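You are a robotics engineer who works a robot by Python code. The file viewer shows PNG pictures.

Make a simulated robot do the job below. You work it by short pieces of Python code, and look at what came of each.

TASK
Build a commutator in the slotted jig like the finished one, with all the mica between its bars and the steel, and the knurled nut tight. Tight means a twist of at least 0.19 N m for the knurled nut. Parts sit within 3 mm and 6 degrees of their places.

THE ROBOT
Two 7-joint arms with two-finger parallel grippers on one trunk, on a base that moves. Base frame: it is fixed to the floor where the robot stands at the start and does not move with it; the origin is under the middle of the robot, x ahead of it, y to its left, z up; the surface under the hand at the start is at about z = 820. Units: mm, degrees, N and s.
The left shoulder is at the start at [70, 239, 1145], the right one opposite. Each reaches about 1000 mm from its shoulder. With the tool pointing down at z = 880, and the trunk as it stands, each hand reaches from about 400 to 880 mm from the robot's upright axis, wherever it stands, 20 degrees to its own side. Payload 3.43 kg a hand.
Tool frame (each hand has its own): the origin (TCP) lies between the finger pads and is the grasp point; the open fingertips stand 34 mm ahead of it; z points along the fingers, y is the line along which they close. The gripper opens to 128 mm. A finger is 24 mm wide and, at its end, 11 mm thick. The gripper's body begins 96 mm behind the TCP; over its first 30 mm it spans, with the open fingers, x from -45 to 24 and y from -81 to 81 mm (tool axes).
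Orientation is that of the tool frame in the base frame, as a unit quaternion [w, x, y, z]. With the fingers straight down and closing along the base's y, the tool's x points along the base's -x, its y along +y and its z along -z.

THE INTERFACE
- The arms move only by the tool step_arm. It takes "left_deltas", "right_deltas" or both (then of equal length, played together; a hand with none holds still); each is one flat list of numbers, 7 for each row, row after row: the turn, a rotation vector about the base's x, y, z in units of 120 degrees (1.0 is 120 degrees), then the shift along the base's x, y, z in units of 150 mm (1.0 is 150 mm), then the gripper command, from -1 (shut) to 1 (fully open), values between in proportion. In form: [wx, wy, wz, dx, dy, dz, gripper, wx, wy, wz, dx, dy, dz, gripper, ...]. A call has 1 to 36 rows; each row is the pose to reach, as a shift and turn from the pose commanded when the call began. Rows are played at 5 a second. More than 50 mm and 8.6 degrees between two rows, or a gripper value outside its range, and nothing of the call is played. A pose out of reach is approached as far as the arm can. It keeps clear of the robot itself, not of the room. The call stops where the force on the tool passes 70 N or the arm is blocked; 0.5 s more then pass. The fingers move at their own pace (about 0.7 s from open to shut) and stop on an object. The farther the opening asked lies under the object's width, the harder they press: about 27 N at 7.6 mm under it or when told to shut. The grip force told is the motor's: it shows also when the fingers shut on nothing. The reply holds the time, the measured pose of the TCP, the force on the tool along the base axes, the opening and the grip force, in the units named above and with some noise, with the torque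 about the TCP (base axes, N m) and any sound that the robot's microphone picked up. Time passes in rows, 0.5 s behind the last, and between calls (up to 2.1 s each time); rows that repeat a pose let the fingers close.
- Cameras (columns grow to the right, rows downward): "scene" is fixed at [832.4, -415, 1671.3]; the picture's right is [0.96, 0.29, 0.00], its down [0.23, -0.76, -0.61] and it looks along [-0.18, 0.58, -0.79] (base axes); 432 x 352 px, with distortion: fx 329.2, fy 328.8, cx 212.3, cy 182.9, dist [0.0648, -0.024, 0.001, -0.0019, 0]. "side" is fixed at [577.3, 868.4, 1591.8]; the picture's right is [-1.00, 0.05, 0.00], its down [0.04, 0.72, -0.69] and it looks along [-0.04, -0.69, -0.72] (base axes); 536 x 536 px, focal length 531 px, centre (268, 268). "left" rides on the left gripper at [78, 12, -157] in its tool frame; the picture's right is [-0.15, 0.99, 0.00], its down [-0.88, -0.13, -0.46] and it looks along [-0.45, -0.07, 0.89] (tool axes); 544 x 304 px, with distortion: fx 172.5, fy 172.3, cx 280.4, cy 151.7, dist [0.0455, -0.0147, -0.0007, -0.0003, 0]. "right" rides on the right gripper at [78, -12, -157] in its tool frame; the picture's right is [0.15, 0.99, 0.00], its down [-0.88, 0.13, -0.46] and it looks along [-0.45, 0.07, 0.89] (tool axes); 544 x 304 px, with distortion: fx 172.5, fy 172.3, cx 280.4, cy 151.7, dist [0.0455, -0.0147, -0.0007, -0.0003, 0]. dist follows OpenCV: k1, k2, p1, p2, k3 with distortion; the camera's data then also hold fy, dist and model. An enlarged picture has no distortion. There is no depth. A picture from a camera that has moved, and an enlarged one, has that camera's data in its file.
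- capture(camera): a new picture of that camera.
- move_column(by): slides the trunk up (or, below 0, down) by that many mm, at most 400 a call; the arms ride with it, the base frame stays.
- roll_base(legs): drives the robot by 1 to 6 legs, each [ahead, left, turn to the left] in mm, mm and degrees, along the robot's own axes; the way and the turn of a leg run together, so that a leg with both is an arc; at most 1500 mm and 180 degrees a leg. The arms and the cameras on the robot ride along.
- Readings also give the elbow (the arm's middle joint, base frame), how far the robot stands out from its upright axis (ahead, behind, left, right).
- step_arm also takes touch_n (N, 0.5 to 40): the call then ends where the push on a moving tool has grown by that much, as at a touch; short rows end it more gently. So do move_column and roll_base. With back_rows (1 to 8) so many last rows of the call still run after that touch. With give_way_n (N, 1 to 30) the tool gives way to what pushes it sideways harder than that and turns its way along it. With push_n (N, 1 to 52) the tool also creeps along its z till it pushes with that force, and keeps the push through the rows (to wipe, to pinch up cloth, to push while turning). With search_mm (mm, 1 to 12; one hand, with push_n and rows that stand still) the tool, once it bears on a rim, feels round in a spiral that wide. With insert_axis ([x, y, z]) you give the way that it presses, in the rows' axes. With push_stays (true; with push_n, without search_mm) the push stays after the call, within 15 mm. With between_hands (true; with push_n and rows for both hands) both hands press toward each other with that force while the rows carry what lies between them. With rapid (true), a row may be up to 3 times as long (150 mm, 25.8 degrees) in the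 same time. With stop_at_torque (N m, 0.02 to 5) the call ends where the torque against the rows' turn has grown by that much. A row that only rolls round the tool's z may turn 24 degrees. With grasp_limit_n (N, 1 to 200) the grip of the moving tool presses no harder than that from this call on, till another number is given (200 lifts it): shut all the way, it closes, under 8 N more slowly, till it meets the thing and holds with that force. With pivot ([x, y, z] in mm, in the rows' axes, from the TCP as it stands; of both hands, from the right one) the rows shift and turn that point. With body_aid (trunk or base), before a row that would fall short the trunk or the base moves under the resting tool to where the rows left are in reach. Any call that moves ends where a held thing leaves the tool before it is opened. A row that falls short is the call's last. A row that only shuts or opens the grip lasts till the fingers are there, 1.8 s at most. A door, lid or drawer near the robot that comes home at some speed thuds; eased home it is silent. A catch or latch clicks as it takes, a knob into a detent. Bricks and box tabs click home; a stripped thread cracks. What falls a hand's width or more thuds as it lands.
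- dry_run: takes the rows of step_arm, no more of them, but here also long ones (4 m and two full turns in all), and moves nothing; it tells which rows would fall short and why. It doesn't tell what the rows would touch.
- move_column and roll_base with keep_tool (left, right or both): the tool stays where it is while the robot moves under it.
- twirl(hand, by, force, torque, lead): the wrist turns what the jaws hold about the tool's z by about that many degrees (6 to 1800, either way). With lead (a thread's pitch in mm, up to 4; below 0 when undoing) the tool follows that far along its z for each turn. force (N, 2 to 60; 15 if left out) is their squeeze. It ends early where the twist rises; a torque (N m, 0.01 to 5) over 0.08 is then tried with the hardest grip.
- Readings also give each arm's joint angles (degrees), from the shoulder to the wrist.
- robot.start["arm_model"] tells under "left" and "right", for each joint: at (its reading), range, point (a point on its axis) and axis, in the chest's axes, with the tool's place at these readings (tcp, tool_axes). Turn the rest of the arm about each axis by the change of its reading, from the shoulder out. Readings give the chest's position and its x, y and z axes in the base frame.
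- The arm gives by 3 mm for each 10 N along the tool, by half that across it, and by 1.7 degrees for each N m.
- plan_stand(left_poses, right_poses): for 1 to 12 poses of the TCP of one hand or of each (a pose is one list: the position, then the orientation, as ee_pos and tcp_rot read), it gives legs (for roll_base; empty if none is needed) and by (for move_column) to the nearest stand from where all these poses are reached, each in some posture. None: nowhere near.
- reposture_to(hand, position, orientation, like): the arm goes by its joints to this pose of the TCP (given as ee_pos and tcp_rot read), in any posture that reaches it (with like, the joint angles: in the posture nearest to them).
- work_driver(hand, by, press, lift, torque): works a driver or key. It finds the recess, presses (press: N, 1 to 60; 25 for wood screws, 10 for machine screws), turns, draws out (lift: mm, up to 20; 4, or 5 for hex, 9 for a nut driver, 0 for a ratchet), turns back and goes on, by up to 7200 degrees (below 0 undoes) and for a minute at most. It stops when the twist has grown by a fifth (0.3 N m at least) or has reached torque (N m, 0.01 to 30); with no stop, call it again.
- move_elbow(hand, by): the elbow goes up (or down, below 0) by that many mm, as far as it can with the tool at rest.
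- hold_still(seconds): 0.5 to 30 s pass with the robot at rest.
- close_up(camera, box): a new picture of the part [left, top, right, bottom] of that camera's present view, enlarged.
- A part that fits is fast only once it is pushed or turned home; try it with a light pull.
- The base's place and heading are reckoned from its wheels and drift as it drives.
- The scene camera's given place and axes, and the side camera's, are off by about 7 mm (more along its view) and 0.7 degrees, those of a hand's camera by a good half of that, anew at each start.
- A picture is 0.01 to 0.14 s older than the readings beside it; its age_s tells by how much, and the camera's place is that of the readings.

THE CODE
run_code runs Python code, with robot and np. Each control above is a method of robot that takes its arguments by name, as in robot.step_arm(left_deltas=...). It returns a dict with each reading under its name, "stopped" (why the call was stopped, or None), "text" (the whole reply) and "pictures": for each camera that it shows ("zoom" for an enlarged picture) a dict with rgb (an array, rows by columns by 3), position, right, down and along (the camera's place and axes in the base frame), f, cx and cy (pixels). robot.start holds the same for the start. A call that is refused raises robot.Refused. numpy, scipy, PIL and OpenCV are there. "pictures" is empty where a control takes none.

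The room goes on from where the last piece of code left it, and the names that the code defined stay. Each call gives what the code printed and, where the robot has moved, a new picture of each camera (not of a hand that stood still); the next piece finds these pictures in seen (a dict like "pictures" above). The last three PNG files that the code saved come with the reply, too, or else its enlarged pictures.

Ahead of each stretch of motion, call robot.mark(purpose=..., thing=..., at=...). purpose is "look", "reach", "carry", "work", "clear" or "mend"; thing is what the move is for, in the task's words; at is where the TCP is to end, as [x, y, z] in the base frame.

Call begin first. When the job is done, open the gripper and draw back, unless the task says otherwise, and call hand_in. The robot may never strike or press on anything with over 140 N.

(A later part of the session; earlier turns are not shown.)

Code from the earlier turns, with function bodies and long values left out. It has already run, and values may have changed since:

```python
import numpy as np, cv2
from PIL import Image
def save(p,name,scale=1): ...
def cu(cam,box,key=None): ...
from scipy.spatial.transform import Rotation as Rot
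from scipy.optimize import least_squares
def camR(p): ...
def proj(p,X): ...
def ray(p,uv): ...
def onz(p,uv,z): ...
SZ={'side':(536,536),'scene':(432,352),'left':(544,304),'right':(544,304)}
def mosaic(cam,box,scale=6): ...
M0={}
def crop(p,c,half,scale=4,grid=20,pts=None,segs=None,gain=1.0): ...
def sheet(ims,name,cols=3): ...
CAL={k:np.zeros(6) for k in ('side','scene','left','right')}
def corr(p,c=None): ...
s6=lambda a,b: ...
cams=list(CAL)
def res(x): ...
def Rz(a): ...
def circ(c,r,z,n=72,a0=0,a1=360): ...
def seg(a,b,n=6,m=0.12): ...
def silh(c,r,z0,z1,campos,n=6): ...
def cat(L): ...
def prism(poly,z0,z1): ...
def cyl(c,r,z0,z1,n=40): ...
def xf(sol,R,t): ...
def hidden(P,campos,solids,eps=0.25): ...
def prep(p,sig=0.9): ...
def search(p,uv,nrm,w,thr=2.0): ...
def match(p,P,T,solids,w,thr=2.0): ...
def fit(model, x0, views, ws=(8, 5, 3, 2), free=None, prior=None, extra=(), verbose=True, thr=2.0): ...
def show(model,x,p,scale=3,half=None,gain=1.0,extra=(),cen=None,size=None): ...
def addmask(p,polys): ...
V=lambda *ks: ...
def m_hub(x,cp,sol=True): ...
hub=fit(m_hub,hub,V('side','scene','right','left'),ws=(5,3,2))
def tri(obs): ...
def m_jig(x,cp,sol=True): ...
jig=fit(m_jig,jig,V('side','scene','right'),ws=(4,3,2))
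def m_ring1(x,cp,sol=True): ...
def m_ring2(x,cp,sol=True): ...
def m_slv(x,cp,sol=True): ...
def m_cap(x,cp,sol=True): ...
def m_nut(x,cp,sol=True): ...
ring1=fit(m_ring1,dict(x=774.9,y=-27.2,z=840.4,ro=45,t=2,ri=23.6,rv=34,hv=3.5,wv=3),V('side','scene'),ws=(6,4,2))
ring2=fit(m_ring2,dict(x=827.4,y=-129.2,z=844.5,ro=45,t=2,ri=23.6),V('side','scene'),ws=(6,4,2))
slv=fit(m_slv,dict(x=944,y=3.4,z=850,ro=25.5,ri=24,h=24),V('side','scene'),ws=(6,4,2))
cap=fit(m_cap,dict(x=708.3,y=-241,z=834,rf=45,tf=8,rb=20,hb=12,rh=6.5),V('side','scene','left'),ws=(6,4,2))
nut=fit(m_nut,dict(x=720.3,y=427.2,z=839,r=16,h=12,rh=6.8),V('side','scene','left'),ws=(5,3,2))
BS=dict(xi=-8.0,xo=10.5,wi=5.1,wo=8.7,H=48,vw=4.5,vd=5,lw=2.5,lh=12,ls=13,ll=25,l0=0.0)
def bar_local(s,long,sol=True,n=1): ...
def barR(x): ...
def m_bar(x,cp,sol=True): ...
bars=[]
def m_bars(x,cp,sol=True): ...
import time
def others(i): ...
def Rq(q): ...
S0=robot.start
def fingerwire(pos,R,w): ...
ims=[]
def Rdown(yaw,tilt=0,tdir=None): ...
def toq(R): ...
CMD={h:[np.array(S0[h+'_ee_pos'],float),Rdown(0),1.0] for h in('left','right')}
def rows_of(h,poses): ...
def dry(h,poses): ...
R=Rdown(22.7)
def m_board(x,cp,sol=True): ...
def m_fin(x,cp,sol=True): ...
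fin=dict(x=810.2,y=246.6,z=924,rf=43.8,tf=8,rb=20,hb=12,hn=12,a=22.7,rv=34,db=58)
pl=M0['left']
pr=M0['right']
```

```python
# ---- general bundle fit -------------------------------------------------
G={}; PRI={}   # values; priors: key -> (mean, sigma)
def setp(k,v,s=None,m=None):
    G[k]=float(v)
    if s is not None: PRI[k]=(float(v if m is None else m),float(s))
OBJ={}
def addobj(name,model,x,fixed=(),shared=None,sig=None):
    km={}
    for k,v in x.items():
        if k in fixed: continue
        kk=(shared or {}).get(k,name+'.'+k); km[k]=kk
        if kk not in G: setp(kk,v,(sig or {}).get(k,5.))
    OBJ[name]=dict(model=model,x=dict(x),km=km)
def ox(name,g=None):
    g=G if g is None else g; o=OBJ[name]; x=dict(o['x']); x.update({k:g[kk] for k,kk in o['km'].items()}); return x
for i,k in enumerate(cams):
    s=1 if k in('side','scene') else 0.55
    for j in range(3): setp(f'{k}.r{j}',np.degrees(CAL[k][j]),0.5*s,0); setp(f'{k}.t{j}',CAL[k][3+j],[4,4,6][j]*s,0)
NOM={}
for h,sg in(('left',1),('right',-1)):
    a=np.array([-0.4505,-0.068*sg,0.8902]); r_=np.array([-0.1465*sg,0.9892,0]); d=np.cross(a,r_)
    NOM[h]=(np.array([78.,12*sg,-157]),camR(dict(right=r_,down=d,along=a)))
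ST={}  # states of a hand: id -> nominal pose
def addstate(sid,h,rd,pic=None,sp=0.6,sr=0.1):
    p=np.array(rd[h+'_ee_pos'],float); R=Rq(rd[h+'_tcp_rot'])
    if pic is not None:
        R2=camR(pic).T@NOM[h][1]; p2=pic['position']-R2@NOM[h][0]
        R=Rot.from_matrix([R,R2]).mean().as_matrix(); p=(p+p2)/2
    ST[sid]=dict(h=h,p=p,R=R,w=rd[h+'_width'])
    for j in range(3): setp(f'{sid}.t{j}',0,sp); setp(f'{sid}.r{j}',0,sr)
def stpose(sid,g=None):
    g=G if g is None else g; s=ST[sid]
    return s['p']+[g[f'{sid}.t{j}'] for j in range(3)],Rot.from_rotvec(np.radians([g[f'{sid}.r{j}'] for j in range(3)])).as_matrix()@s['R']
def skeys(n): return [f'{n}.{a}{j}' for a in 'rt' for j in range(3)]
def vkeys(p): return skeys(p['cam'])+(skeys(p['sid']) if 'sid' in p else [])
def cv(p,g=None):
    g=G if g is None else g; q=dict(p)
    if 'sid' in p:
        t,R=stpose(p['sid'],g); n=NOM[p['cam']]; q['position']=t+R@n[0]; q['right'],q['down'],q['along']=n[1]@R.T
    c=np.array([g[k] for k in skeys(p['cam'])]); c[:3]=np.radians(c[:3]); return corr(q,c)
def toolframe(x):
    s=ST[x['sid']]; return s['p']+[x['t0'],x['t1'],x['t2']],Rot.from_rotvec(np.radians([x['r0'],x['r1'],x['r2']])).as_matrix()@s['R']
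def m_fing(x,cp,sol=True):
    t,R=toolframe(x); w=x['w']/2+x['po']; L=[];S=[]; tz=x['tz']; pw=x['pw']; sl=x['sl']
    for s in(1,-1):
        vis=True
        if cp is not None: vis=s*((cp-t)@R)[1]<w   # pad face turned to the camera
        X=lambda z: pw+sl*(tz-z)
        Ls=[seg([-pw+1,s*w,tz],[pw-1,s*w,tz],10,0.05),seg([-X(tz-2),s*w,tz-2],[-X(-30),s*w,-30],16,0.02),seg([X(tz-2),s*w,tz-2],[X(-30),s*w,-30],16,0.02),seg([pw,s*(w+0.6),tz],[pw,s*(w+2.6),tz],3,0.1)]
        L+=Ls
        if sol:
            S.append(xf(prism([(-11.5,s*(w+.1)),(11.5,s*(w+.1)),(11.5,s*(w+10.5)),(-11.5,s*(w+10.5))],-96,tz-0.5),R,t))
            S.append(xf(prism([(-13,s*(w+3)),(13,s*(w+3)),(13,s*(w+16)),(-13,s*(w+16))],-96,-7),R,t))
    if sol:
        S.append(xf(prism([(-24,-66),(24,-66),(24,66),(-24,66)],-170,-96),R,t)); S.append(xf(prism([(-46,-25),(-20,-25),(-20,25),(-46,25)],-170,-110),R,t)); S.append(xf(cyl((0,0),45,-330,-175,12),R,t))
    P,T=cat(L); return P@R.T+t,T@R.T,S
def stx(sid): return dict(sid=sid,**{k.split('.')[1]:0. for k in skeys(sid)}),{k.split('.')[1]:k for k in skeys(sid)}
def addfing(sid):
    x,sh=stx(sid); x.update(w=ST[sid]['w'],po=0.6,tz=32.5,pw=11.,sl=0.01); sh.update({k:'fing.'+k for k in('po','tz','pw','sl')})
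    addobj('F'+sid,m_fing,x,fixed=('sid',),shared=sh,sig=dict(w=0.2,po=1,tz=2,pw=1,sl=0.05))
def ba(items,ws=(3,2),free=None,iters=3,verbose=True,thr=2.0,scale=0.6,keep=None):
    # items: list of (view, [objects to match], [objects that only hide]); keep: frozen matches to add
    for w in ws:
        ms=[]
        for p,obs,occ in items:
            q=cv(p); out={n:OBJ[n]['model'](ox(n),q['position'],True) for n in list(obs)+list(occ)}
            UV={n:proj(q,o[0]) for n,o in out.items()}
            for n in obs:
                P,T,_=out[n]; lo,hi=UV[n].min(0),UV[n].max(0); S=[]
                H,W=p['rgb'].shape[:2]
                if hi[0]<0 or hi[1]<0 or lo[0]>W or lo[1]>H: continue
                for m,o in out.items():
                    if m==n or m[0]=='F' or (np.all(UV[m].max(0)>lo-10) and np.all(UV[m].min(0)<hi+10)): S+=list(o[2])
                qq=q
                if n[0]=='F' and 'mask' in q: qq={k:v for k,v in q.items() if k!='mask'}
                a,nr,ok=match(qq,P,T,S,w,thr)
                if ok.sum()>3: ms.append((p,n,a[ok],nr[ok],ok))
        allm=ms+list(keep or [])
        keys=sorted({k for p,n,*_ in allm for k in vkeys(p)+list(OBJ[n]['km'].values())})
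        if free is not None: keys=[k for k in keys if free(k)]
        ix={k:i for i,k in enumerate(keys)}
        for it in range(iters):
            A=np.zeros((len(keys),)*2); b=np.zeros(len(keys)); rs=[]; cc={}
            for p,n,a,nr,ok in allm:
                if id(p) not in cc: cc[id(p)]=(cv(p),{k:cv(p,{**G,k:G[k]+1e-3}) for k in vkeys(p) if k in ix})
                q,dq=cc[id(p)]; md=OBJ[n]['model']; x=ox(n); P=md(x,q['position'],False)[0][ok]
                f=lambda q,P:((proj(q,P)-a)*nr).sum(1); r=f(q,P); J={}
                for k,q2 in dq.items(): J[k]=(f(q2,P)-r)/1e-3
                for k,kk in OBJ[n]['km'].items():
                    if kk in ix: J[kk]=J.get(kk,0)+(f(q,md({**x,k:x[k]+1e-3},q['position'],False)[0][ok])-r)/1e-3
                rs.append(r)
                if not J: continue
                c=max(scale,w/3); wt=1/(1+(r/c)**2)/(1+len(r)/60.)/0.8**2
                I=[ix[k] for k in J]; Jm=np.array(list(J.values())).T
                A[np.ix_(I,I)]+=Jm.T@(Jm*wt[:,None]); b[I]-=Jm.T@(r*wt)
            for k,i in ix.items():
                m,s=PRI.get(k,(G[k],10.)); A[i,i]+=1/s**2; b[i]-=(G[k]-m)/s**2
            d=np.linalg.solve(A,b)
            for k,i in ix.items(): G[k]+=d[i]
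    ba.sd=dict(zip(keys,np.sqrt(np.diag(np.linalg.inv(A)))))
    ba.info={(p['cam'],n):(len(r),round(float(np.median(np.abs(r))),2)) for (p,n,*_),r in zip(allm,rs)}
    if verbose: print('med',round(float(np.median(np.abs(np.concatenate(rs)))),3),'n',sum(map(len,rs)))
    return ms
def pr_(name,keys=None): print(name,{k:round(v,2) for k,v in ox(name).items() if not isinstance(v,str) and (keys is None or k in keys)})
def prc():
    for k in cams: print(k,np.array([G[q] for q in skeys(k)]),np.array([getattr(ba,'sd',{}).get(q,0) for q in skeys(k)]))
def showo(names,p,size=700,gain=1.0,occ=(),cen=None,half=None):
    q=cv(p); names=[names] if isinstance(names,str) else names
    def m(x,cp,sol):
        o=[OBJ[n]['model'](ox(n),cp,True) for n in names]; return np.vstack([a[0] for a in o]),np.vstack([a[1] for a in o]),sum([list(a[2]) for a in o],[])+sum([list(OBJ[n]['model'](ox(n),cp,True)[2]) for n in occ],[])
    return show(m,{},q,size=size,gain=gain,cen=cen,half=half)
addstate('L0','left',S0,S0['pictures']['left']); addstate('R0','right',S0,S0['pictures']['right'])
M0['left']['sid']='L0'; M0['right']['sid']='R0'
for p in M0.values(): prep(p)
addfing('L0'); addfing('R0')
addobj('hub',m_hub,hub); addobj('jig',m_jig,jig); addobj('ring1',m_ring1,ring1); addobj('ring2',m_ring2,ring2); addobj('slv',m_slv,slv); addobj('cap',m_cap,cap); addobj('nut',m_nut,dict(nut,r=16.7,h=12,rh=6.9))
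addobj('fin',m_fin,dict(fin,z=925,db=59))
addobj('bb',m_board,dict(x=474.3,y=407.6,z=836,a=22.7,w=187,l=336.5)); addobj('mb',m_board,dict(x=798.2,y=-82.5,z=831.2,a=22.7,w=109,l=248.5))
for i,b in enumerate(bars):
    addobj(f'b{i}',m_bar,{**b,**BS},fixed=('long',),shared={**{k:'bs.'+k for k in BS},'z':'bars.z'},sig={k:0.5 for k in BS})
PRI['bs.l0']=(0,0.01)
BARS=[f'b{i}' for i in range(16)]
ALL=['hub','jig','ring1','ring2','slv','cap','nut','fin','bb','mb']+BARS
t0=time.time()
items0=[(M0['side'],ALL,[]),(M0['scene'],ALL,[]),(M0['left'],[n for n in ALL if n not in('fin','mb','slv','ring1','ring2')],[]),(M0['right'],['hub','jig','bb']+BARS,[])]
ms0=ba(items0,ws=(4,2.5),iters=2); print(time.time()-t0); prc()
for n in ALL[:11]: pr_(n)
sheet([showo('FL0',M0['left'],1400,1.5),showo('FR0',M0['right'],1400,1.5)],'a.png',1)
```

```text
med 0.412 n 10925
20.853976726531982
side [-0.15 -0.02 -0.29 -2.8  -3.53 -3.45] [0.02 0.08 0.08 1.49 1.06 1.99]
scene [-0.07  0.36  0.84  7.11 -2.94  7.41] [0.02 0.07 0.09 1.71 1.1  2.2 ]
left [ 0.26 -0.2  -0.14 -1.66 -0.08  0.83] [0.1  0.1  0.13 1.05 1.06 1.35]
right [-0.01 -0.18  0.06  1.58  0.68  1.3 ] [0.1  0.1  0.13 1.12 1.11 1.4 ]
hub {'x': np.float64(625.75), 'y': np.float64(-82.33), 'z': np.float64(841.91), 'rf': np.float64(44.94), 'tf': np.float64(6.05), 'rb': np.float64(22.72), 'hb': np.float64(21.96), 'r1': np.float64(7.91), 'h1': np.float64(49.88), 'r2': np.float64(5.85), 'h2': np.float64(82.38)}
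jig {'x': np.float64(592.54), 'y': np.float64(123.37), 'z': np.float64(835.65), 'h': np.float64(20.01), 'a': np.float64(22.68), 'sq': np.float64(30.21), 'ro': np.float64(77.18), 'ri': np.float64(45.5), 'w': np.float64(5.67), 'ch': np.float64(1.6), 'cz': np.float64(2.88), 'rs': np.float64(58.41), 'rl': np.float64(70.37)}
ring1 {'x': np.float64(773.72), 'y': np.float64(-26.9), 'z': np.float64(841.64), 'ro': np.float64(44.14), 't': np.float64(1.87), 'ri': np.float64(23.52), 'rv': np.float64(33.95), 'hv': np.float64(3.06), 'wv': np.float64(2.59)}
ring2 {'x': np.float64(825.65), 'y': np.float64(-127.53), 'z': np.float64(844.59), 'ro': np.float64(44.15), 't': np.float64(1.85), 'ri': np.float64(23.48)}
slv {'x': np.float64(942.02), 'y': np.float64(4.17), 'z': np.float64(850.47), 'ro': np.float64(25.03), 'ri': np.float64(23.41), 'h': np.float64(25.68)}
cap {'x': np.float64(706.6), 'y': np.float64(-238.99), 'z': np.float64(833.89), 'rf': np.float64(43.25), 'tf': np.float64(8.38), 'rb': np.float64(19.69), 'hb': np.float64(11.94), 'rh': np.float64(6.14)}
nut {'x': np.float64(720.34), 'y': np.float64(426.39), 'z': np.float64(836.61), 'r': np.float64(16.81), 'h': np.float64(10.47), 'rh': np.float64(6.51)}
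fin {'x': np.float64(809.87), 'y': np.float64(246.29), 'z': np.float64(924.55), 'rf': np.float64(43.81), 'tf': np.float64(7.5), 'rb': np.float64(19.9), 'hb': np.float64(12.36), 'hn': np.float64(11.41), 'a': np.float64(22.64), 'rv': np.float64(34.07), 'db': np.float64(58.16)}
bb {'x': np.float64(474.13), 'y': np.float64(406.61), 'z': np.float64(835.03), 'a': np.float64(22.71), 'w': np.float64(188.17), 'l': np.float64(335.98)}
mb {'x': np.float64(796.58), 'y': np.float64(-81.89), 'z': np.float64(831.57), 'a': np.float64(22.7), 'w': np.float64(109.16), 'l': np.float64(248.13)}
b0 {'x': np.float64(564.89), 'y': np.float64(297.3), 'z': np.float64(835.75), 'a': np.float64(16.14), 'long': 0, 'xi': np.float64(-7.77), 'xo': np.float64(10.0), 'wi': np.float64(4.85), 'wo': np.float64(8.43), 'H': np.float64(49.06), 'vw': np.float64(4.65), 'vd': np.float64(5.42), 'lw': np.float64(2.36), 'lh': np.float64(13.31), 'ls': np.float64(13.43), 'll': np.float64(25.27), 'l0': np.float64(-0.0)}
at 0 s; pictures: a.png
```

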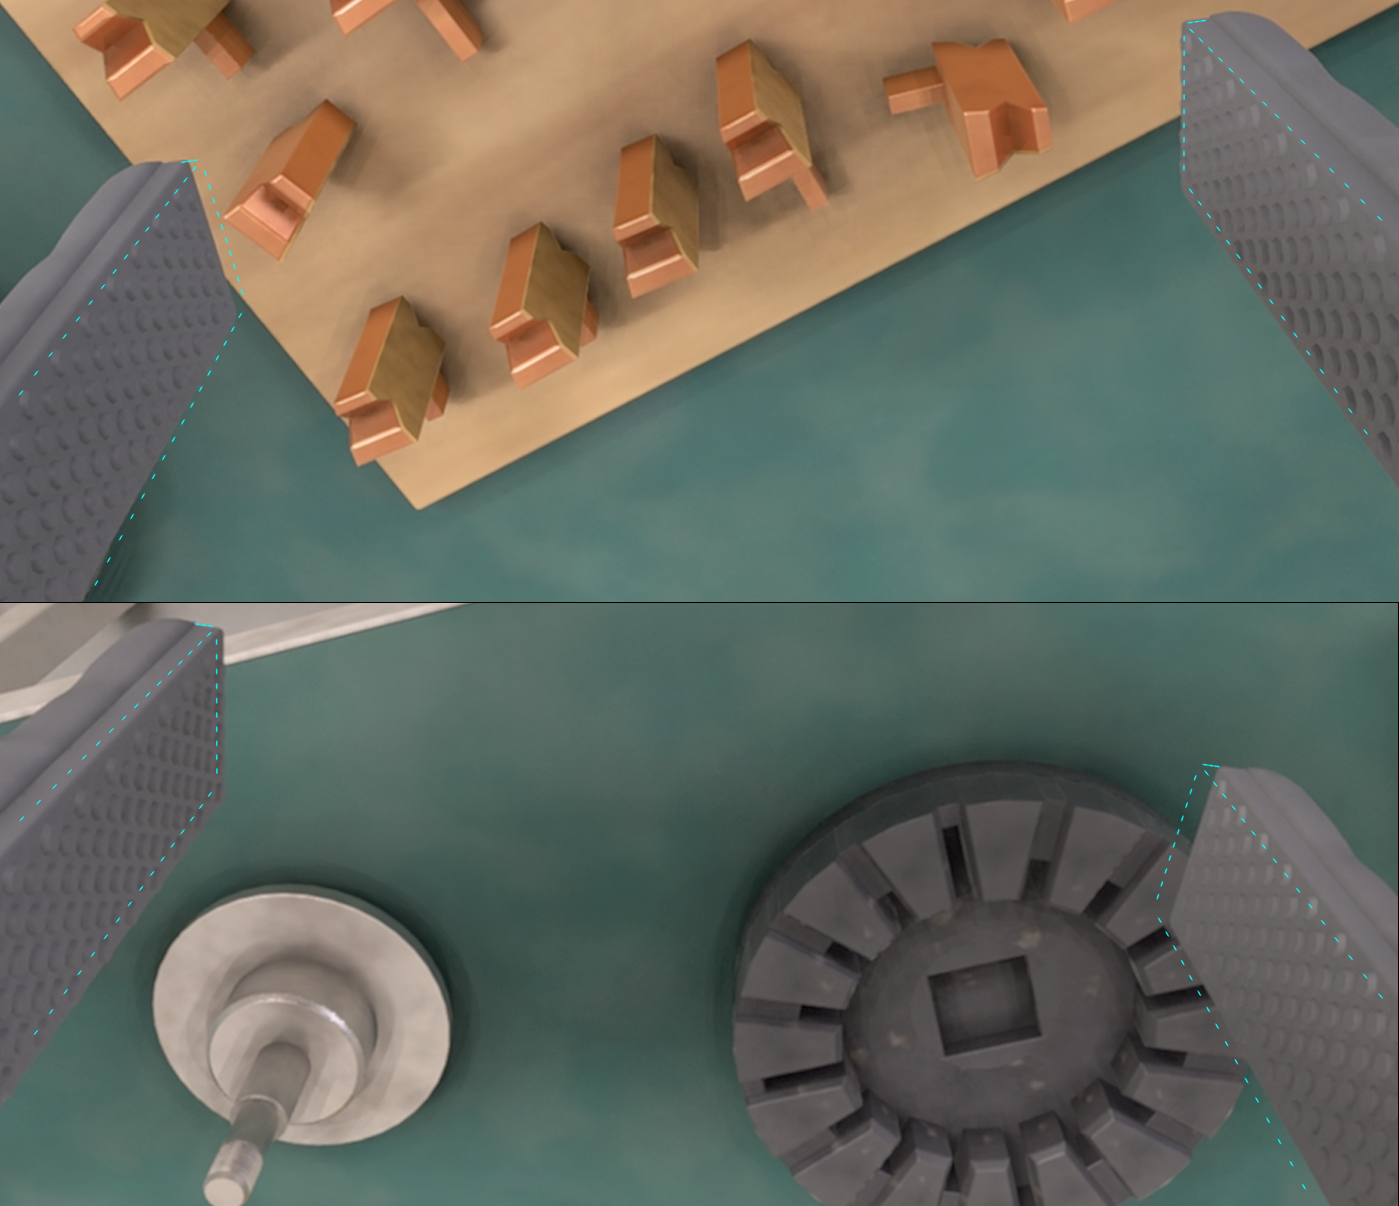

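```python
def pr_(name,keys=None): print(name,{k:round(float(v),2) for k,v in ox(name).items() if not isinstance(v,str) and (keys is None or k in keys)})
FO={'L0':[(1,1,(1689,715)),(-1,1,(1689,830)),(1,-1,(1016,810)),(-1,-1,(1049,913))],'R0':[(1,-1,(322,305)),(-1,-1,(322,420)),(1,1,(998,398)),(-1,1,(966,503))]}
ks=[f'{h}.t{j}' for h in('left','right') for j in range(3)]+['fing.pw','fing.tz']
def r(v):
    g={**G,**dict(zip(ks,v))}; o=[]
    for sid,h in(('L0','left'),('R0','right')):
        q=cv(M0[h],g); t,R=stpose(sid,g)
        for sx,sy,uv in FO[sid]: o+=list(proj(q,t+R@[sx*g['fing.pw'],sy*(ST[sid]['w']/2+0.6),g['fing.tz']])-uv)
    return o+[(g[k]-G[k])/2 for k in ks]
so=least_squares(r,[G[k] for k in ks]); print(dict(zip(ks,so.x.round(2))),so.fun.round(1))
G.update(zip(ks,so.x))
own=[(M0['left'],['FL0'],[]),(M0['right'],['FR0'],[])]
msf=ba(own,ws=(5,3,2),free=lambda k:k.startswith(('left','right','fing')),thr=1.0); pr_('FL0'); prc()
sheet([showo('FL0',M0['left'],1400,1.5),showo('FR0',M0['right'],1400,1.5)],'a.png',1)
ba(items0,ws=(8,4,2),iters=2,keep=msf); prc()
sheet([showo('FL0',M0['side'],800,1.5),showo('FL0',M0['sceneL'],800,1.5),showo('FR0',M0['sceneR'],800,1.5),showo('FR0',M0['sideR'],800,1.5)],'b.png',4)
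for n in ALL[:11]+['FL0']: pr_(n)
```

```text
{'left.t0': np.float64(-0.66), 'left.t1': np.float64(-0.09), 'left.t2': np.float64(1.33), 'right.t0': np.float64(0.04), 'right.t1': np.float64(0.15), 'right.t2': np.float64(2.32), 'fing.pw': np.float64(11.61), 'fing.tz': np.float64(30.9)} [ 0.1  0.8 -0.  -0.4  0.1 -0.9 -0.1  0.5  0.1 -0.5  0.1 -1.2  0.6  0.8 -1.   0.9  0.5 -0.   0.3 -0.8 -0.3  0.5  0.3 -0.8]
med 0.359 n 179
FL0 {'r0': -0.02, 'r1': 0.04, 'r2': 0.01, 't0': -0.01, 't1': -0.12, 't2': -0.03, 'w': 128.1, 'po': 1.01, 'tz': 31.69, 'pw': 11.83, 'sl': 0.0}
side [-0.15 -0.02 -0.29 -2.8  -3.53 -3.45] [0 0 0 0 0 0]
scene [-0.07  0.36  0.84  7.11 -2.94  7.41] [0 0 0 0 0 0]
left [ 0.18 -0.15 -0.1  -0.91 -0.65  0.5 ] [0.13 0.12 0.05 0.45 0.78 1.91]
right [ 0.05 -0.23  0.11  0.17  0.15  1.4 ] [0.13 0.12 0.05 0.44 0.78 1.91]
med 0.337 n 11032
side [-0.19  0.   -0.28 -3.28 -3.8  -5.75] [0.02 0.05 0.05 1.01 0.88 1.62]
scene [-0.06  0.32  0.88  8.02 -2.05  5.25] [0.02 0.05 0.06 1.15 0.9  1.74]
left [ 0.3  -0.18 -0.11 -0.81 -0.03  0.26] [0.08 0.08 0.05 0.3  0.62 1.21]
right [ 0.04 -0.21  0.11  0.13  0.39  1.02] [0.08 0.08 0.05 0.3  0.62 1.21]
hub {'x': 625.99, 'y': -83.63, 'z': 840.55, 'rf': 45.12, 'tf': 5.9, 'rb': 22.57, 'hb': 22.07, 'r1': 7.94, 'h1': 50.13, 'r2': 5.88, 'h2': 82.81}
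jig {'x': 592.67, 'y': 122.96, 'z': 834.69, 'h': 20.14, 'a': 22.66, 'sq': 30.25, 'ro': 77.41, 'ri': 45.63, 'w': 5.72, 'ch': 1.58, 'cz': 2.97, 'rs': 58.57, 'rl': 70.51}
ring1 {'x': 774.31, 'y': -27.69, 'z': 840.71, 'ro': 44.26, 't': 1.9, 'ri': 23.58, 'rv': 34.04, 'hv': 3.08, 'wv': 2.6}
ring2 {'x': 826.35, 'y': -128.59, 'z': 843.64, 'ro': 44.26, 't': 1.87, 'ri': 23.54}
slv {'x': 943.07, 'y': 3.35, 'z': 849.56, 'ro': 25.05, 'ri': 23.47, 'h': 25.84}
cap {'x': 706.93, 'y': -240.27, 'z': 832.85, 'rf': 43.35, 'tf': 8.38, 'rb': 19.75, 'hb': 11.97, 'rh': 6.15}
nut {'x': 721.03, 'y': 426.92, 'z': 835.26, 'r': 16.93, 'h': 9.98, 'rh': 6.15}
fin {'x': 810.88, 'y': 246.16, 'z': 923.39, 'rf': 44.25, 'tf': 6.45, 'rb': 19.71, 'hb': 12.6, 'hn': 11.77, 'a': 22.61, 'rv': 34.39, 'db': 57.42}
bb {'x': 473.88, 'y': 407.46, 'z': 834.02, 'a': 22.69, 'w': 188.75, 'l': 337.91}
mb {'x': 797.22, 'y': -82.82, 'z': 830.59, 'a': 22.68, 'w': 109.45, 'l': 248.73}
b0 {'x': 565.01, 'y': 297.41, 'z': 834.82, 'a': 16.31, 'long': 0.0, 'xi': -7.79, 'xo': 10.01, 'wi': 4.88, 'wo': 8.5, 'H': 49.55, 'vw': 4.74, 'vd': 5.61, 'lw': 2.34, 'lh': 13.48, 'ls': 13.53, 'll': 25.45, 'l0': 0.0}
FL0 {'r0': -0.04, 'r1': 0.05, 'r2': 0.01, 't0': 0.09, 't1': -0.83, 't2': -0.3, 'w': 128.07, 'po': 0.95, 'tz': 31.11, 'pw': 11.83, 'sl': 0.0}
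at 0 s; pictures: a.png
```

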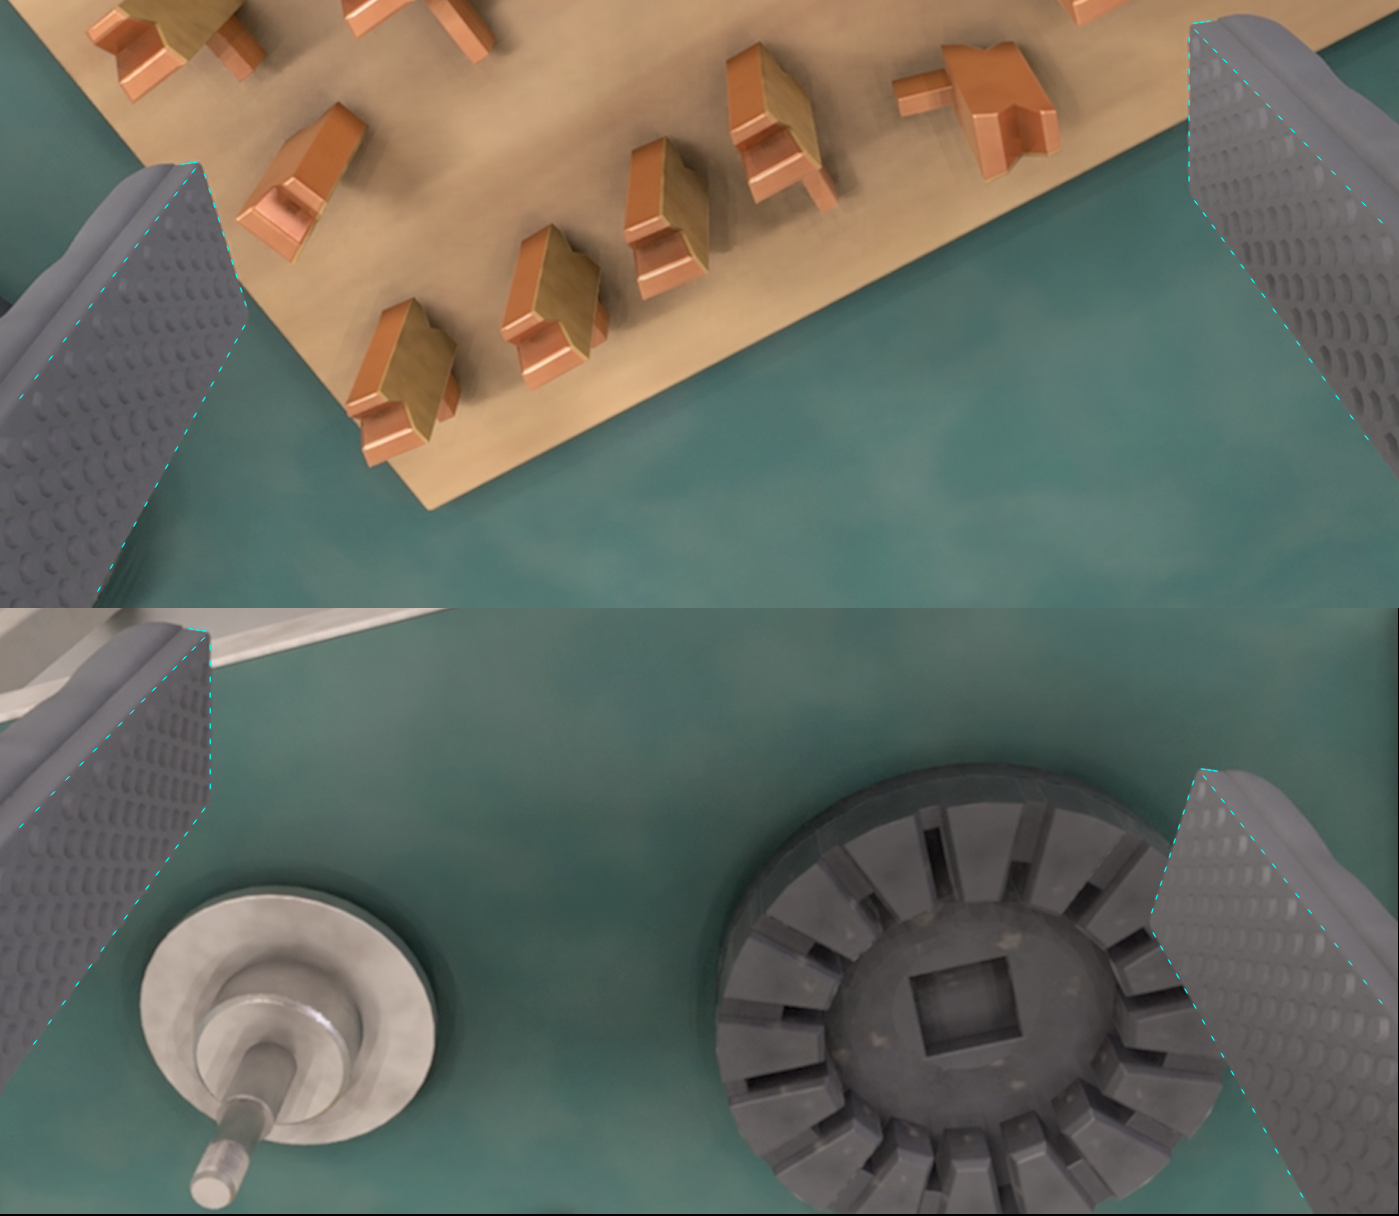

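```python
print(Image.open('b.png').size)
sheet([showo('FL0',M0['side'],700,1.5),showo('FL0',M0['sceneL'],700,1.5),showo('FR0',M0['sceneR'],700,1.5),showo('FR0',M0['sideR'],700,1.5)],'f1.png',4)
print(Image.open('f1.png').size)
```

```text
(2344, 799)
(2052, 699)
at 0 s; pictures: none, as the robot has not moved
```

View /workdir/runs/start0/f1.png

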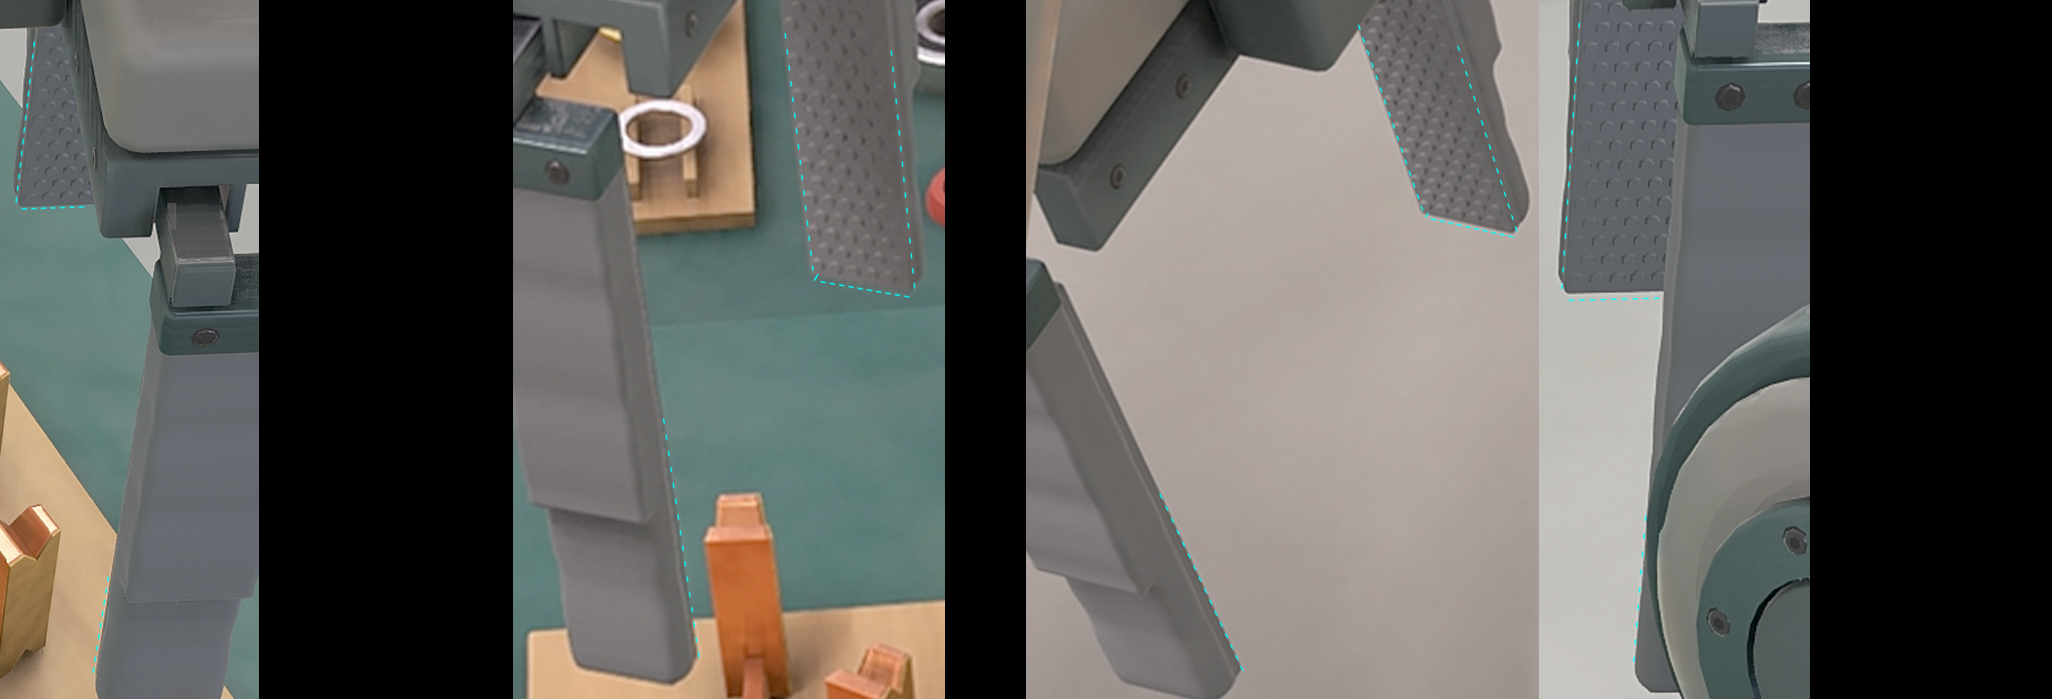

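```python
fx=[(M0['side'],['FL0'],[]),(M0['sceneL'],['FL0'],[]),(M0['sceneR'],['FR0'],[]),(M0['sideR'],['FR0'],[])]
ms0=ba(items0+own+fx,ws=(4,2.5,2),iters=2); prc()
for n in ALL[:11]+['FL0','FR0']: pr_(n)
def rectify(p,c,z,half,res=0.15,yaw=0):
    q=cv(p); s=np.arange(-half,half,res); X,Y=np.meshgrid(s,-s); P=np.stack([X,Y,0*X],-1)@Rz(yaw).T+[c[0],c[1],z]
    uv=(proj(q,P)-0.5).astype(np.float32); return cv2.remap(p['rgb'],uv[...,0],uv[...,1],cv2.INTER_CUBIC)
def hp(im):
    g=im.mean(2).astype(np.float32); a=cv2.GaussianBlur(g,(0,0),4); b=cv2.GaussianBlur(g,(0,0),30); return np.dstack([np.clip(128+(a/b-1)*1300,0,255).astype(np.uint8)]*3)
h_,c_,f_=ox('hub'),ox('cap'),ox('fin')
ims=[rectify(M0[k],(o['x'],o['y']),o['z'],46,0.2,22.7) for k,o in(('side',h_),('scene',h_),('side',f_),('scene',c_))]
sheet(ims+[hp(i) for i in ims],'a.png',4)
```

```text
med 0.328 n 11199
side [-0.19  0.04 -0.19 -3.97 -3.5  -5.39] [0.02 0.04 0.04 0.84 0.83 1.54]
scene [-0.04  0.39  0.95  6.98 -1.33  5.41] [0.02 0.04 0.05 0.93 0.82 1.66]
left [ 0.25 -0.36  0.02 -0.12  0.03  0.53] [0.08 0.06 0.04 0.21 0.53 0.97]
right [ 0.05 -0.27  0.18  0.38  0.64  1.33] [0.07 0.06 0.04 0.21 0.52 0.98]
hub {'x': 625.74, 'y': -83.9, 'z': 840.19, 'rf': 45.11, 'tf': 5.94, 'rb': 22.53, 'hb': 22.06, 'r1': 7.97, 'h1': 49.64, 'r2': 5.88, 'h2': 82.82}
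jig {'x': 592.77, 'y': 122.84, 'z': 834.34, 'h': 20.13, 'a': 22.57, 'sq': 30.27, 'ro': 77.42, 'ri': 45.61, 'w': 5.64, 'ch': 1.63, 'cz': 2.91, 'rs': 58.58, 'rl': 70.53}
ring1 {'x': 774.16, 'y': -28.14, 'z': 840.41, 'ro': 44.26, 't': 1.92, 'ri': 23.58, 'rv': 34.04, 'hv': 3.07, 'wv': 2.6}
ring2 {'x': 826.04, 'y': -129.13, 'z': 843.39, 'ro': 44.26, 't': 1.91, 'ri': 23.54}
slv {'x': 942.96, 'y': 2.61, 'z': 849.34, 'ro': 25.01, 'ri': 23.47, 'h': 25.88}
cap {'x': 706.45, 'y': -240.59, 'z': 832.54, 'rf': 43.34, 'tf': 8.4, 'rb': 19.74, 'hb': 11.96, 'rh': 6.15}
nut {'x': 721.58, 'y': 426.64, 'z': 835.03, 'r': 17.0, 'h': 10.01, 'rh': 6.16}
fin {'x': 811.17, 'y': 245.71, 'z': 922.83, 'rf': 44.5, 'tf': 5.88, 'rb': 19.61, 'hb': 12.68, 'hn': 12.11, 'a': 22.53, 'rv': 34.44, 'db': 57.11}
bb {'x': 474.38, 'y': 407.63, 'z': 833.69, 'a': 22.59, 'w': 188.73, 'l': 338.04}
mb {'x': 796.98, 'y': -83.3, 'z': 830.32, 'a': 22.58, 'w': 109.44, 'l': 248.75}
b0 {'x': 565.37, 'y': 297.37, 'z': 834.53, 'a': 16.24, 'long': 0.0, 'xi': -7.82, 'xo': 9.99, 'wi': 4.9, 'wo': 8.51, 'H': 49.47, 'vw': 4.67, 'vd': 5.68, 'lw': 2.35, 'lh': 13.42, 'ls': 13.54, 'll': 25.46, 'l0': 0.0}
FL0 {'r0': 0.06, 'r1': 0.09, 'r2': 0.11, 't0': 0.24, 't1': -0.81, 't2': -0.48, 'w': 128.1, 'po': 0.68, 'tz': 30.28, 'pw': 11.76, 'sl': 0.0}
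FR0 {'r0': 0.01, 'r1': 0.06, 'r2': 0.0, 't0': -0.41, 't1': 0.84, 't2': 0.65, 'w': 128.11, 'po': 0.68, 'tz': 30.28, 'pw': 11.76, 'sl': 0.0}
at 0 s; pictures: a.png
```

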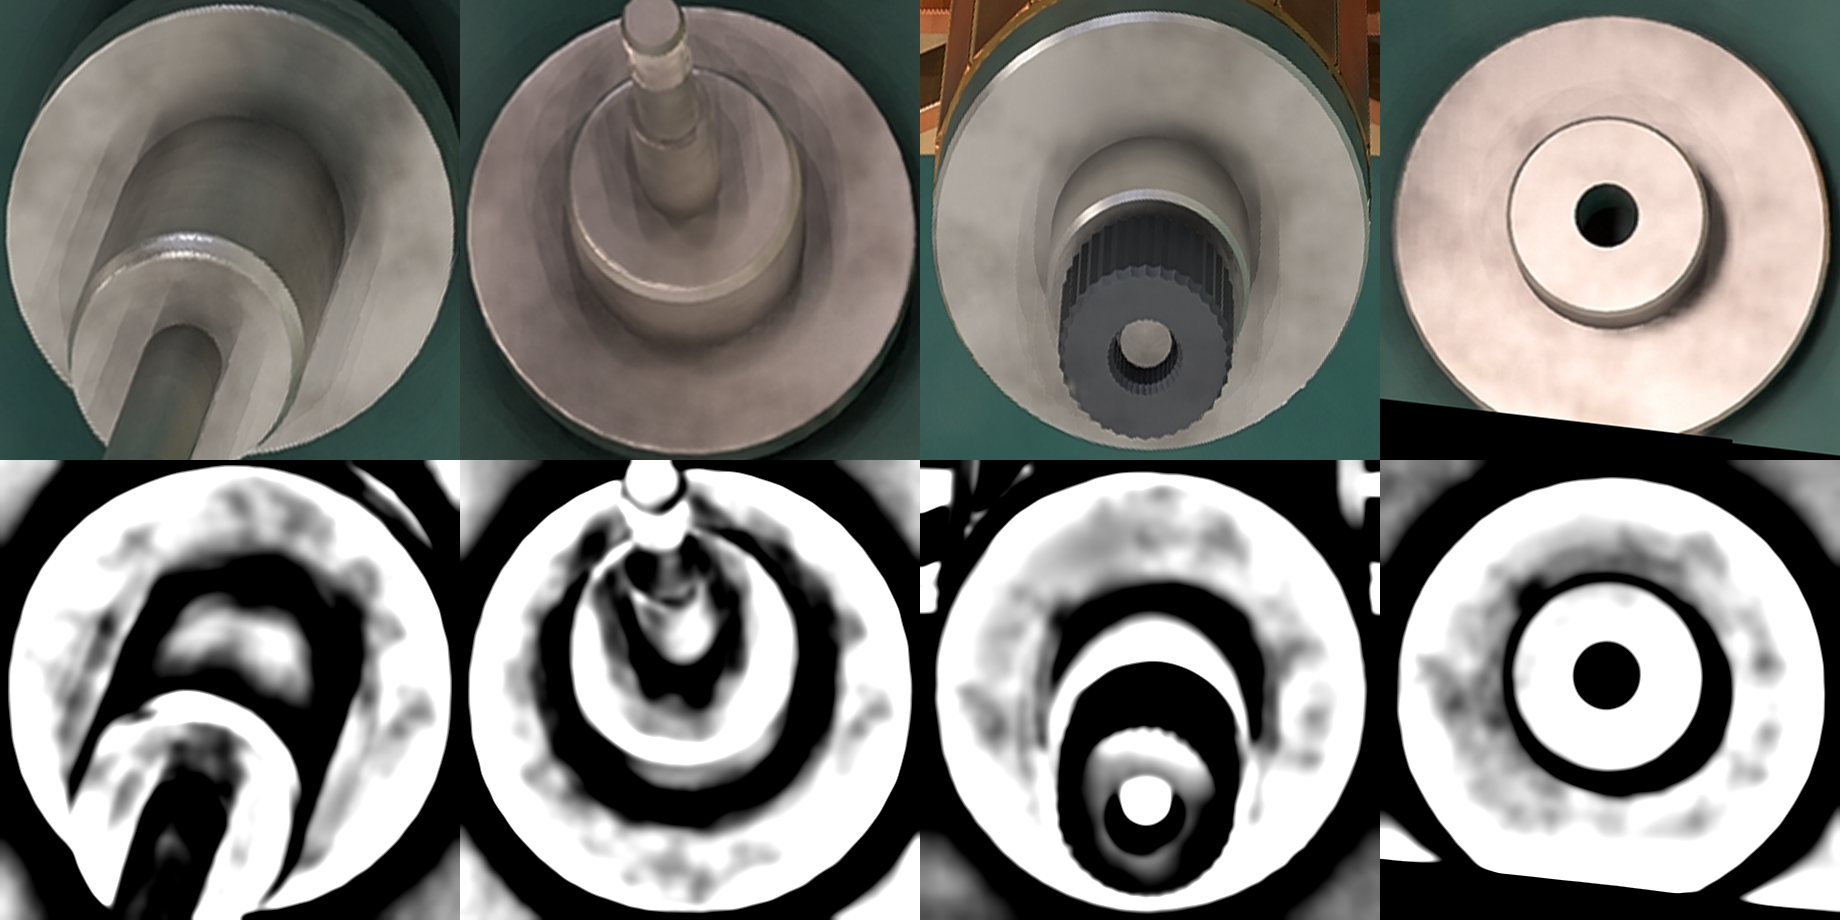

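```python
gw=lambda w: float(np.clip(w/64.-1,-1,1))
def Ry_(yaw,tilt=0,tdir=0): return Rdown(yaw,tilt,tdir)
# waypoint: (x,y,z,yaw,width[,tilt])   pose kept as a vector [x,y,z,yaw,tilt,width]
HS={'left':dict(v=np.array([*stpose('L0')[0],0,0,128.]),tdir=0.),'right':dict(v=np.array([*stpose('R0')[0],0,0,128.]),tdir=0.)}
def vR(h,v): return Rdown(v[3],v[4],HS[h]['tdir'])
def W(h,p=None,yaw=None,w=None,tilt=None,base=None):
    v=(HS[h]['v'] if base is None else base).copy()
    if p is not None: v[:3]=p
    if yaw is not None: v[3]=yaw
    if tilt is not None: v[4]=tilt
    if w is not None: v[5]=w
    return v
def path(v0,wps,vmax=42,wmax=7.6,blend=25,acc=16,vend=None):
    pts=[np.array(v0,float)]+[np.array(w,float) for w in wps]; D=[pts[0]]
    bl=blend if isinstance(blend,(list,tuple)) else [blend]*len(pts)
    for i in range(1,len(pts)-1):
        a,b,c=pts[i-1],pts[i],pts[i+1]; la=np.linalg.norm((b-a)[:3])+1e-9; lc=np.linalg.norm((c-b)[:3])+1e-9
        A=b+(a-b)*min(bl[i-1]/la,0.5 if i>1 else 0.9); C=b+(c-b)*min(bl[i-1]/lc,0.5 if i<len(pts)-2 else 0.9)
        D+=list(np.linspace(D[-1],A,40)[1:]); D+=[(1-t)**2*A+2*t*(1-t)*b+t*t*C for t in np.linspace(0,1,30)[1:]]
    D+=list(np.linspace(D[-1],pts[-1],40)[1:]); D=np.array(D); d=np.diff(D,axis=0)
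    ds=np.maximum(np.linalg.norm(d[:,:3],axis=1),np.hypot(d[:,3],d[:,4])*vmax/wmax)+1e-9; s=np.r_[0,np.cumsum(ds)]; Ln=s[-1]
    if Ln<1e-3: return [pts[-1]]
    ss=np.linspace(0,Ln,400); sm=(ss[1:]+ss[:-1])/2
    vv=np.minimum(vmax,np.sqrt(2*acc*np.minimum(sm,(Ln-sm)*0.7)))
    t=np.r_[0,np.cumsum(np.diff(ss)/vv)]; n=int(np.ceil(t[-1])); si=np.interp(np.linspace(0,t[-1],n+1)[1:],t,ss)
    return [np.array([np.interp(q,s,D[:,k]) for k in range(6)]) for q in si]
def mkrows(h,vs):
    v0=HS[h]['v']; R0=vR(h,v0); o=[]
    for v in vs: o+=list(np.degrees(Rot.from_matrix(vR(h,v)@R0.T).as_rotvec())/120)+list((v[:3]-v0[:3])/150)+[gw(v[5])]
    return [float(a) for a in o]
LOG=[]; LAST={}
def yawof(R,near):
    a=np.degrees(np.arctan2(-R[0,1],R[1,1])); return a+360*np.round((near-a)/360)
def report(h,r):
    p=np.array(r[h+'_ee_pos']); R=Rq(r[h+'_tcp_rot']); e=np.degrees(Rot.from_matrix(R@vR(h,HS[h]['v']).T).as_rotvec())
    print(f"{h} t={r['time']} stop={r['stopped']} pos={p} d={p-HS[h]['v'][:3]} rot_err={e} F={r[h+'_force']} T={r[h+'_torque']} w={r[h+'_width']} ff={r[h+'_finger_force']} j={np.round(r[h+'_joint angles']).astype(int).tolist()}")
    known=('left_','right_','time','trunk','robot x','stands','chest','stopped')
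    ex=[l for l in r['text'].split('\n') if l.strip() and not l.startswith(known)]
    if ex: print('   ',ex)
def play(rows,**kw):
    # rows: {hand: [vectors]}
    n=max(len(v) for v in rows.values()); rows={h:list(v)+[v[-1]]*(n-len(v)) for h,v in rows.items()}
    r=robot.step_arm(**{h+'_deltas':mkrows(h,v) for h,v in rows.items()},**kw)
    for h,v in rows.items():
        HS[h]['v']=v[-1].copy()
        if r['stopped'] or kw.get('push_n') or kw.get('give_way_n'):
            report(h,r); HS[h]['v'][:3]=r[h+'_ee_pos']
            if abs(v[-1][4])<1e-6 and abs(v[-1][3]-v[0][3])>0.5: HS[h]['v'][3]=yawof(Rq(r[h+'_tcp_rot']),(v[0][3]+v[-1][3])/2)
        else: report(h,r)
        LOG.append((h,HS[h]['v'].copy(),{k:r[k] for k in r if k!='pictures'},{k:{a:b for a,b in p.items() if a!='rgb'} for k,p in r['pictures'].items()}))
    LAST['r']=r
    for k,p in r['pictures'].items(): LAST[k]=p
    return r
def go(h,wps,hold=0,kw={},**pk):
    vs=path(HS[h]['v'],wps,**pk); vs+=[vs[-1]]*hold
    assert len(vs)<=36,len(vs)
    return play({h:vs},**kw)
def chk(h,wps,**pk):
    vs=path(HS[h]['v'],wps,**pk); t=robot.dry_run(**{h+'_deltas':mkrows(h,vs[:36])})['text']; print(len(vs),'rows:',t); return 'every row' in t
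def projd(p,X):
    q=(np.asarray(X,float)-p['position'])@camR(p).T; x,y=q[...,0]/q[...,2],q[...,1]/q[...,2]
    k1,k2,p1,p2,k3=p.get('dist',np.zeros(5)); r2=x*x+y*y; c=1+k1*r2+k2*r2*r2
    return np.stack([p['f']*(x*c+2*p1*x*y+p2*(r2+2*x*x))+p['cx'],p['f']*(y*c+p1*(r2+2*y*y)+2*p2*x*y)+p['cy']],-1)
def snap(cam,X,sid=None,m=8,scale=6):
    base=robot.capture(camera=cam)['pictures'][cam]; uv=projd(base,X); Wd,Hd=SZ[cam]
    lo=np.clip(uv.min(0)-m,0,[Wd-Wd/scale,Hd-Hd/scale]); hi=np.clip(uv.max(0)+m,0,[Wd,Hd])
    p=mosaic(cam,[*lo,*hi],scale); prep(p)
    if sid: p['sid']=sid
    return p
NS=[0]
def newstate(h,r=None,**k):
    NS[0]+=1; sid=h[0].upper()+str(NS[0]); addstate(sid,h,r or LAST['r'],robot.capture(camera=h)['pictures'][h],**k); addfing(sid); return sid
def pts(*names): return np.vstack([OBJ[n]['model'](ox(n),np.array([0,0,3000.]),False)[0] for n in names])
TZ=30.3
hb=ox('hub')
wp=[W('right',[hb['x']-8,hb['y']+4,1020],w=50),W('right',[hb['x'],hb['y'],975],w=40)]
if chk('right',wp):
    robot.mark(purpose='reach',thing='hub',at=[hb['x'],hb['y'],897])
    r=go('right',wp); print(r['text']); print(r['pictures'].keys())
    p=r['pictures']['right']; R=Rq(r['right_tcp_rot']); print(R.T@(p['position']-r['right_ee_pos']))
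```

```text
9 rows: every row is in reach
right t=3.3 stop=None pos=[624.2 -86.6 976.4] d=[-1.54 -2.7   1.4 ] rot_err=[0.   0.34 0.23] F=[0.1, -0.2, -0.1] T=[0.07, -0.02, 0.03] w=39.8 ff=0.0 j=[95, 25, -86, 93, -85, 95, -111]
    ["right joints allow a turn about the tool's z of: [280.0, -60.0]"]
time: 3.3
left_ee_pos: [457.7, 393.0, 1042.8]
left_tcp_rot: [0.0, 0.0, 1.0, -0.001]
left_force: [0.2, 0.4, 0.1]
left_torque: [-0.02, 0.02, 0.0]
left_width: 128.1
left_finger_force: 0.0
left_joint angles: [-26.9, 119.1, 33.5, 122.2, -66.4, 79.2, -135.1]
left_elbow: [193.1, 604.4, 1331.1]
right_ee_pos: [624.2, -86.6, 976.4]
right_tcp_rot: [-0.003, -0.002, 1.0, 0.0]
right_force: [0.1, -0.2, -0.1]
right_torque: [0.07, -0.02, 0.03]
right_width: 39.8
right_finger_force: 0.0
right_joint angles: [94.8, 24.7, -86.3, 93.4, -85.2, 95.4, -111.1]
right_elbow: [471.7, -392.4, 1180.4]
right joints allow a turn about the tool's z of: [280.0, -60.0]
trunk travel left (down, up): [-625.0, 315.0]
robot x, y, heading: [-2.2, 2.3, -0.1]
stands out: [676.0, 299.0, 694.0, 458.0]
chest position: [3.7, 1.2, 1143.9]
chest axes: [[1.0, 0.0, -0.0038], [0.0, 1.0, -0.0011], [0.0038, 0.0011, 1.0]]
dict_keys([])
Traceback (most recent call last):
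  File "code22", line 81, in <module>
    p=r['pictures']['right']; R=Rq(r['right_tcp_rot']); print(R.T@(p['position']-r['right_ee_pos']))
      ~~~~~~~~~~~~~^^^^^^^^^
KeyError: 'right'
at 3 s; pictures: scene, right, side
```

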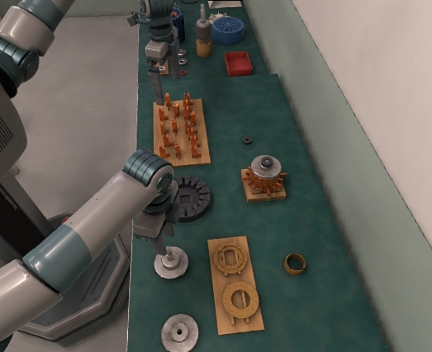

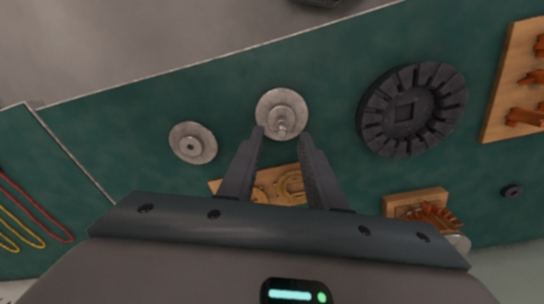

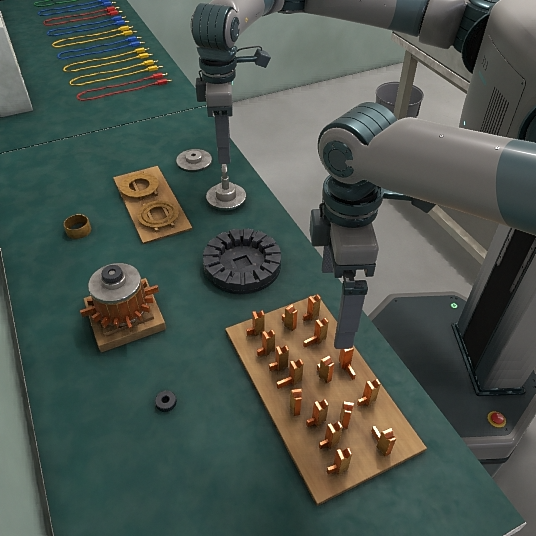

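```python
r=LAST['r']; p=robot.capture(camera='right')['pictures']['right']; R2=camR(p).T@NOM['right'][1]
print('cam-derived tcp',p['position']-R2@NOM['right'][0],np.degrees(Rot.from_matrix(R2@Rdown(0).T).as_rotvec()),p['age_s'],'reading',r['right_ee_pos'],'aim',HS['right']['v'])
sid=newstate('right',sp=1.0,sr=0.2); R1=sid
v1=snap('right',pts('hub','jig','cap','F'+sid,'ring1'),sid)
v2=snap('side',pts('F'+sid)); v3=snap('scene',pts('F'+sid))
sheet([showo(['hub','jig','cap','F'+sid],v1,1800,1.3)],'a.png',1)
ms=ba([(v1,['hub','jig','cap','bb'],['F'+sid])],ws=(12,8,5,3,2),free=lambda k:k.startswith(sid+'.'))
print(stpose(sid)[0],np.degrees(Rot.from_matrix(stpose(sid)[1]@Rdown(0).T).as_rotvec()),ba.info)
sheet([showo(['hub','jig','cap','F'+sid],v1,1800,1.3)],'b.png',1)
sheet([showo(['F'+sid],v,500,1.3) for v in(v2,v3)],'c.png',2)
```

```text
cam-derived tcp [624.01 -86.6  975.69] [-0.15  0.28  0.14] 0.027 reading [624.2, -86.6, 976.4] aim [625.74 -83.9  975.     0.     0.    40.  ]
med 0.395 n 795
[623.52 -85.18 976.45] [-0.01  0.29  0.2 ] {('right', 'hub'): (216, 0.4), ('right', 'jig'): (381, 0.48), ('right', 'cap'): (198, 0.29)}
at 3 s; pictures: a.png, b.png, c.png
```

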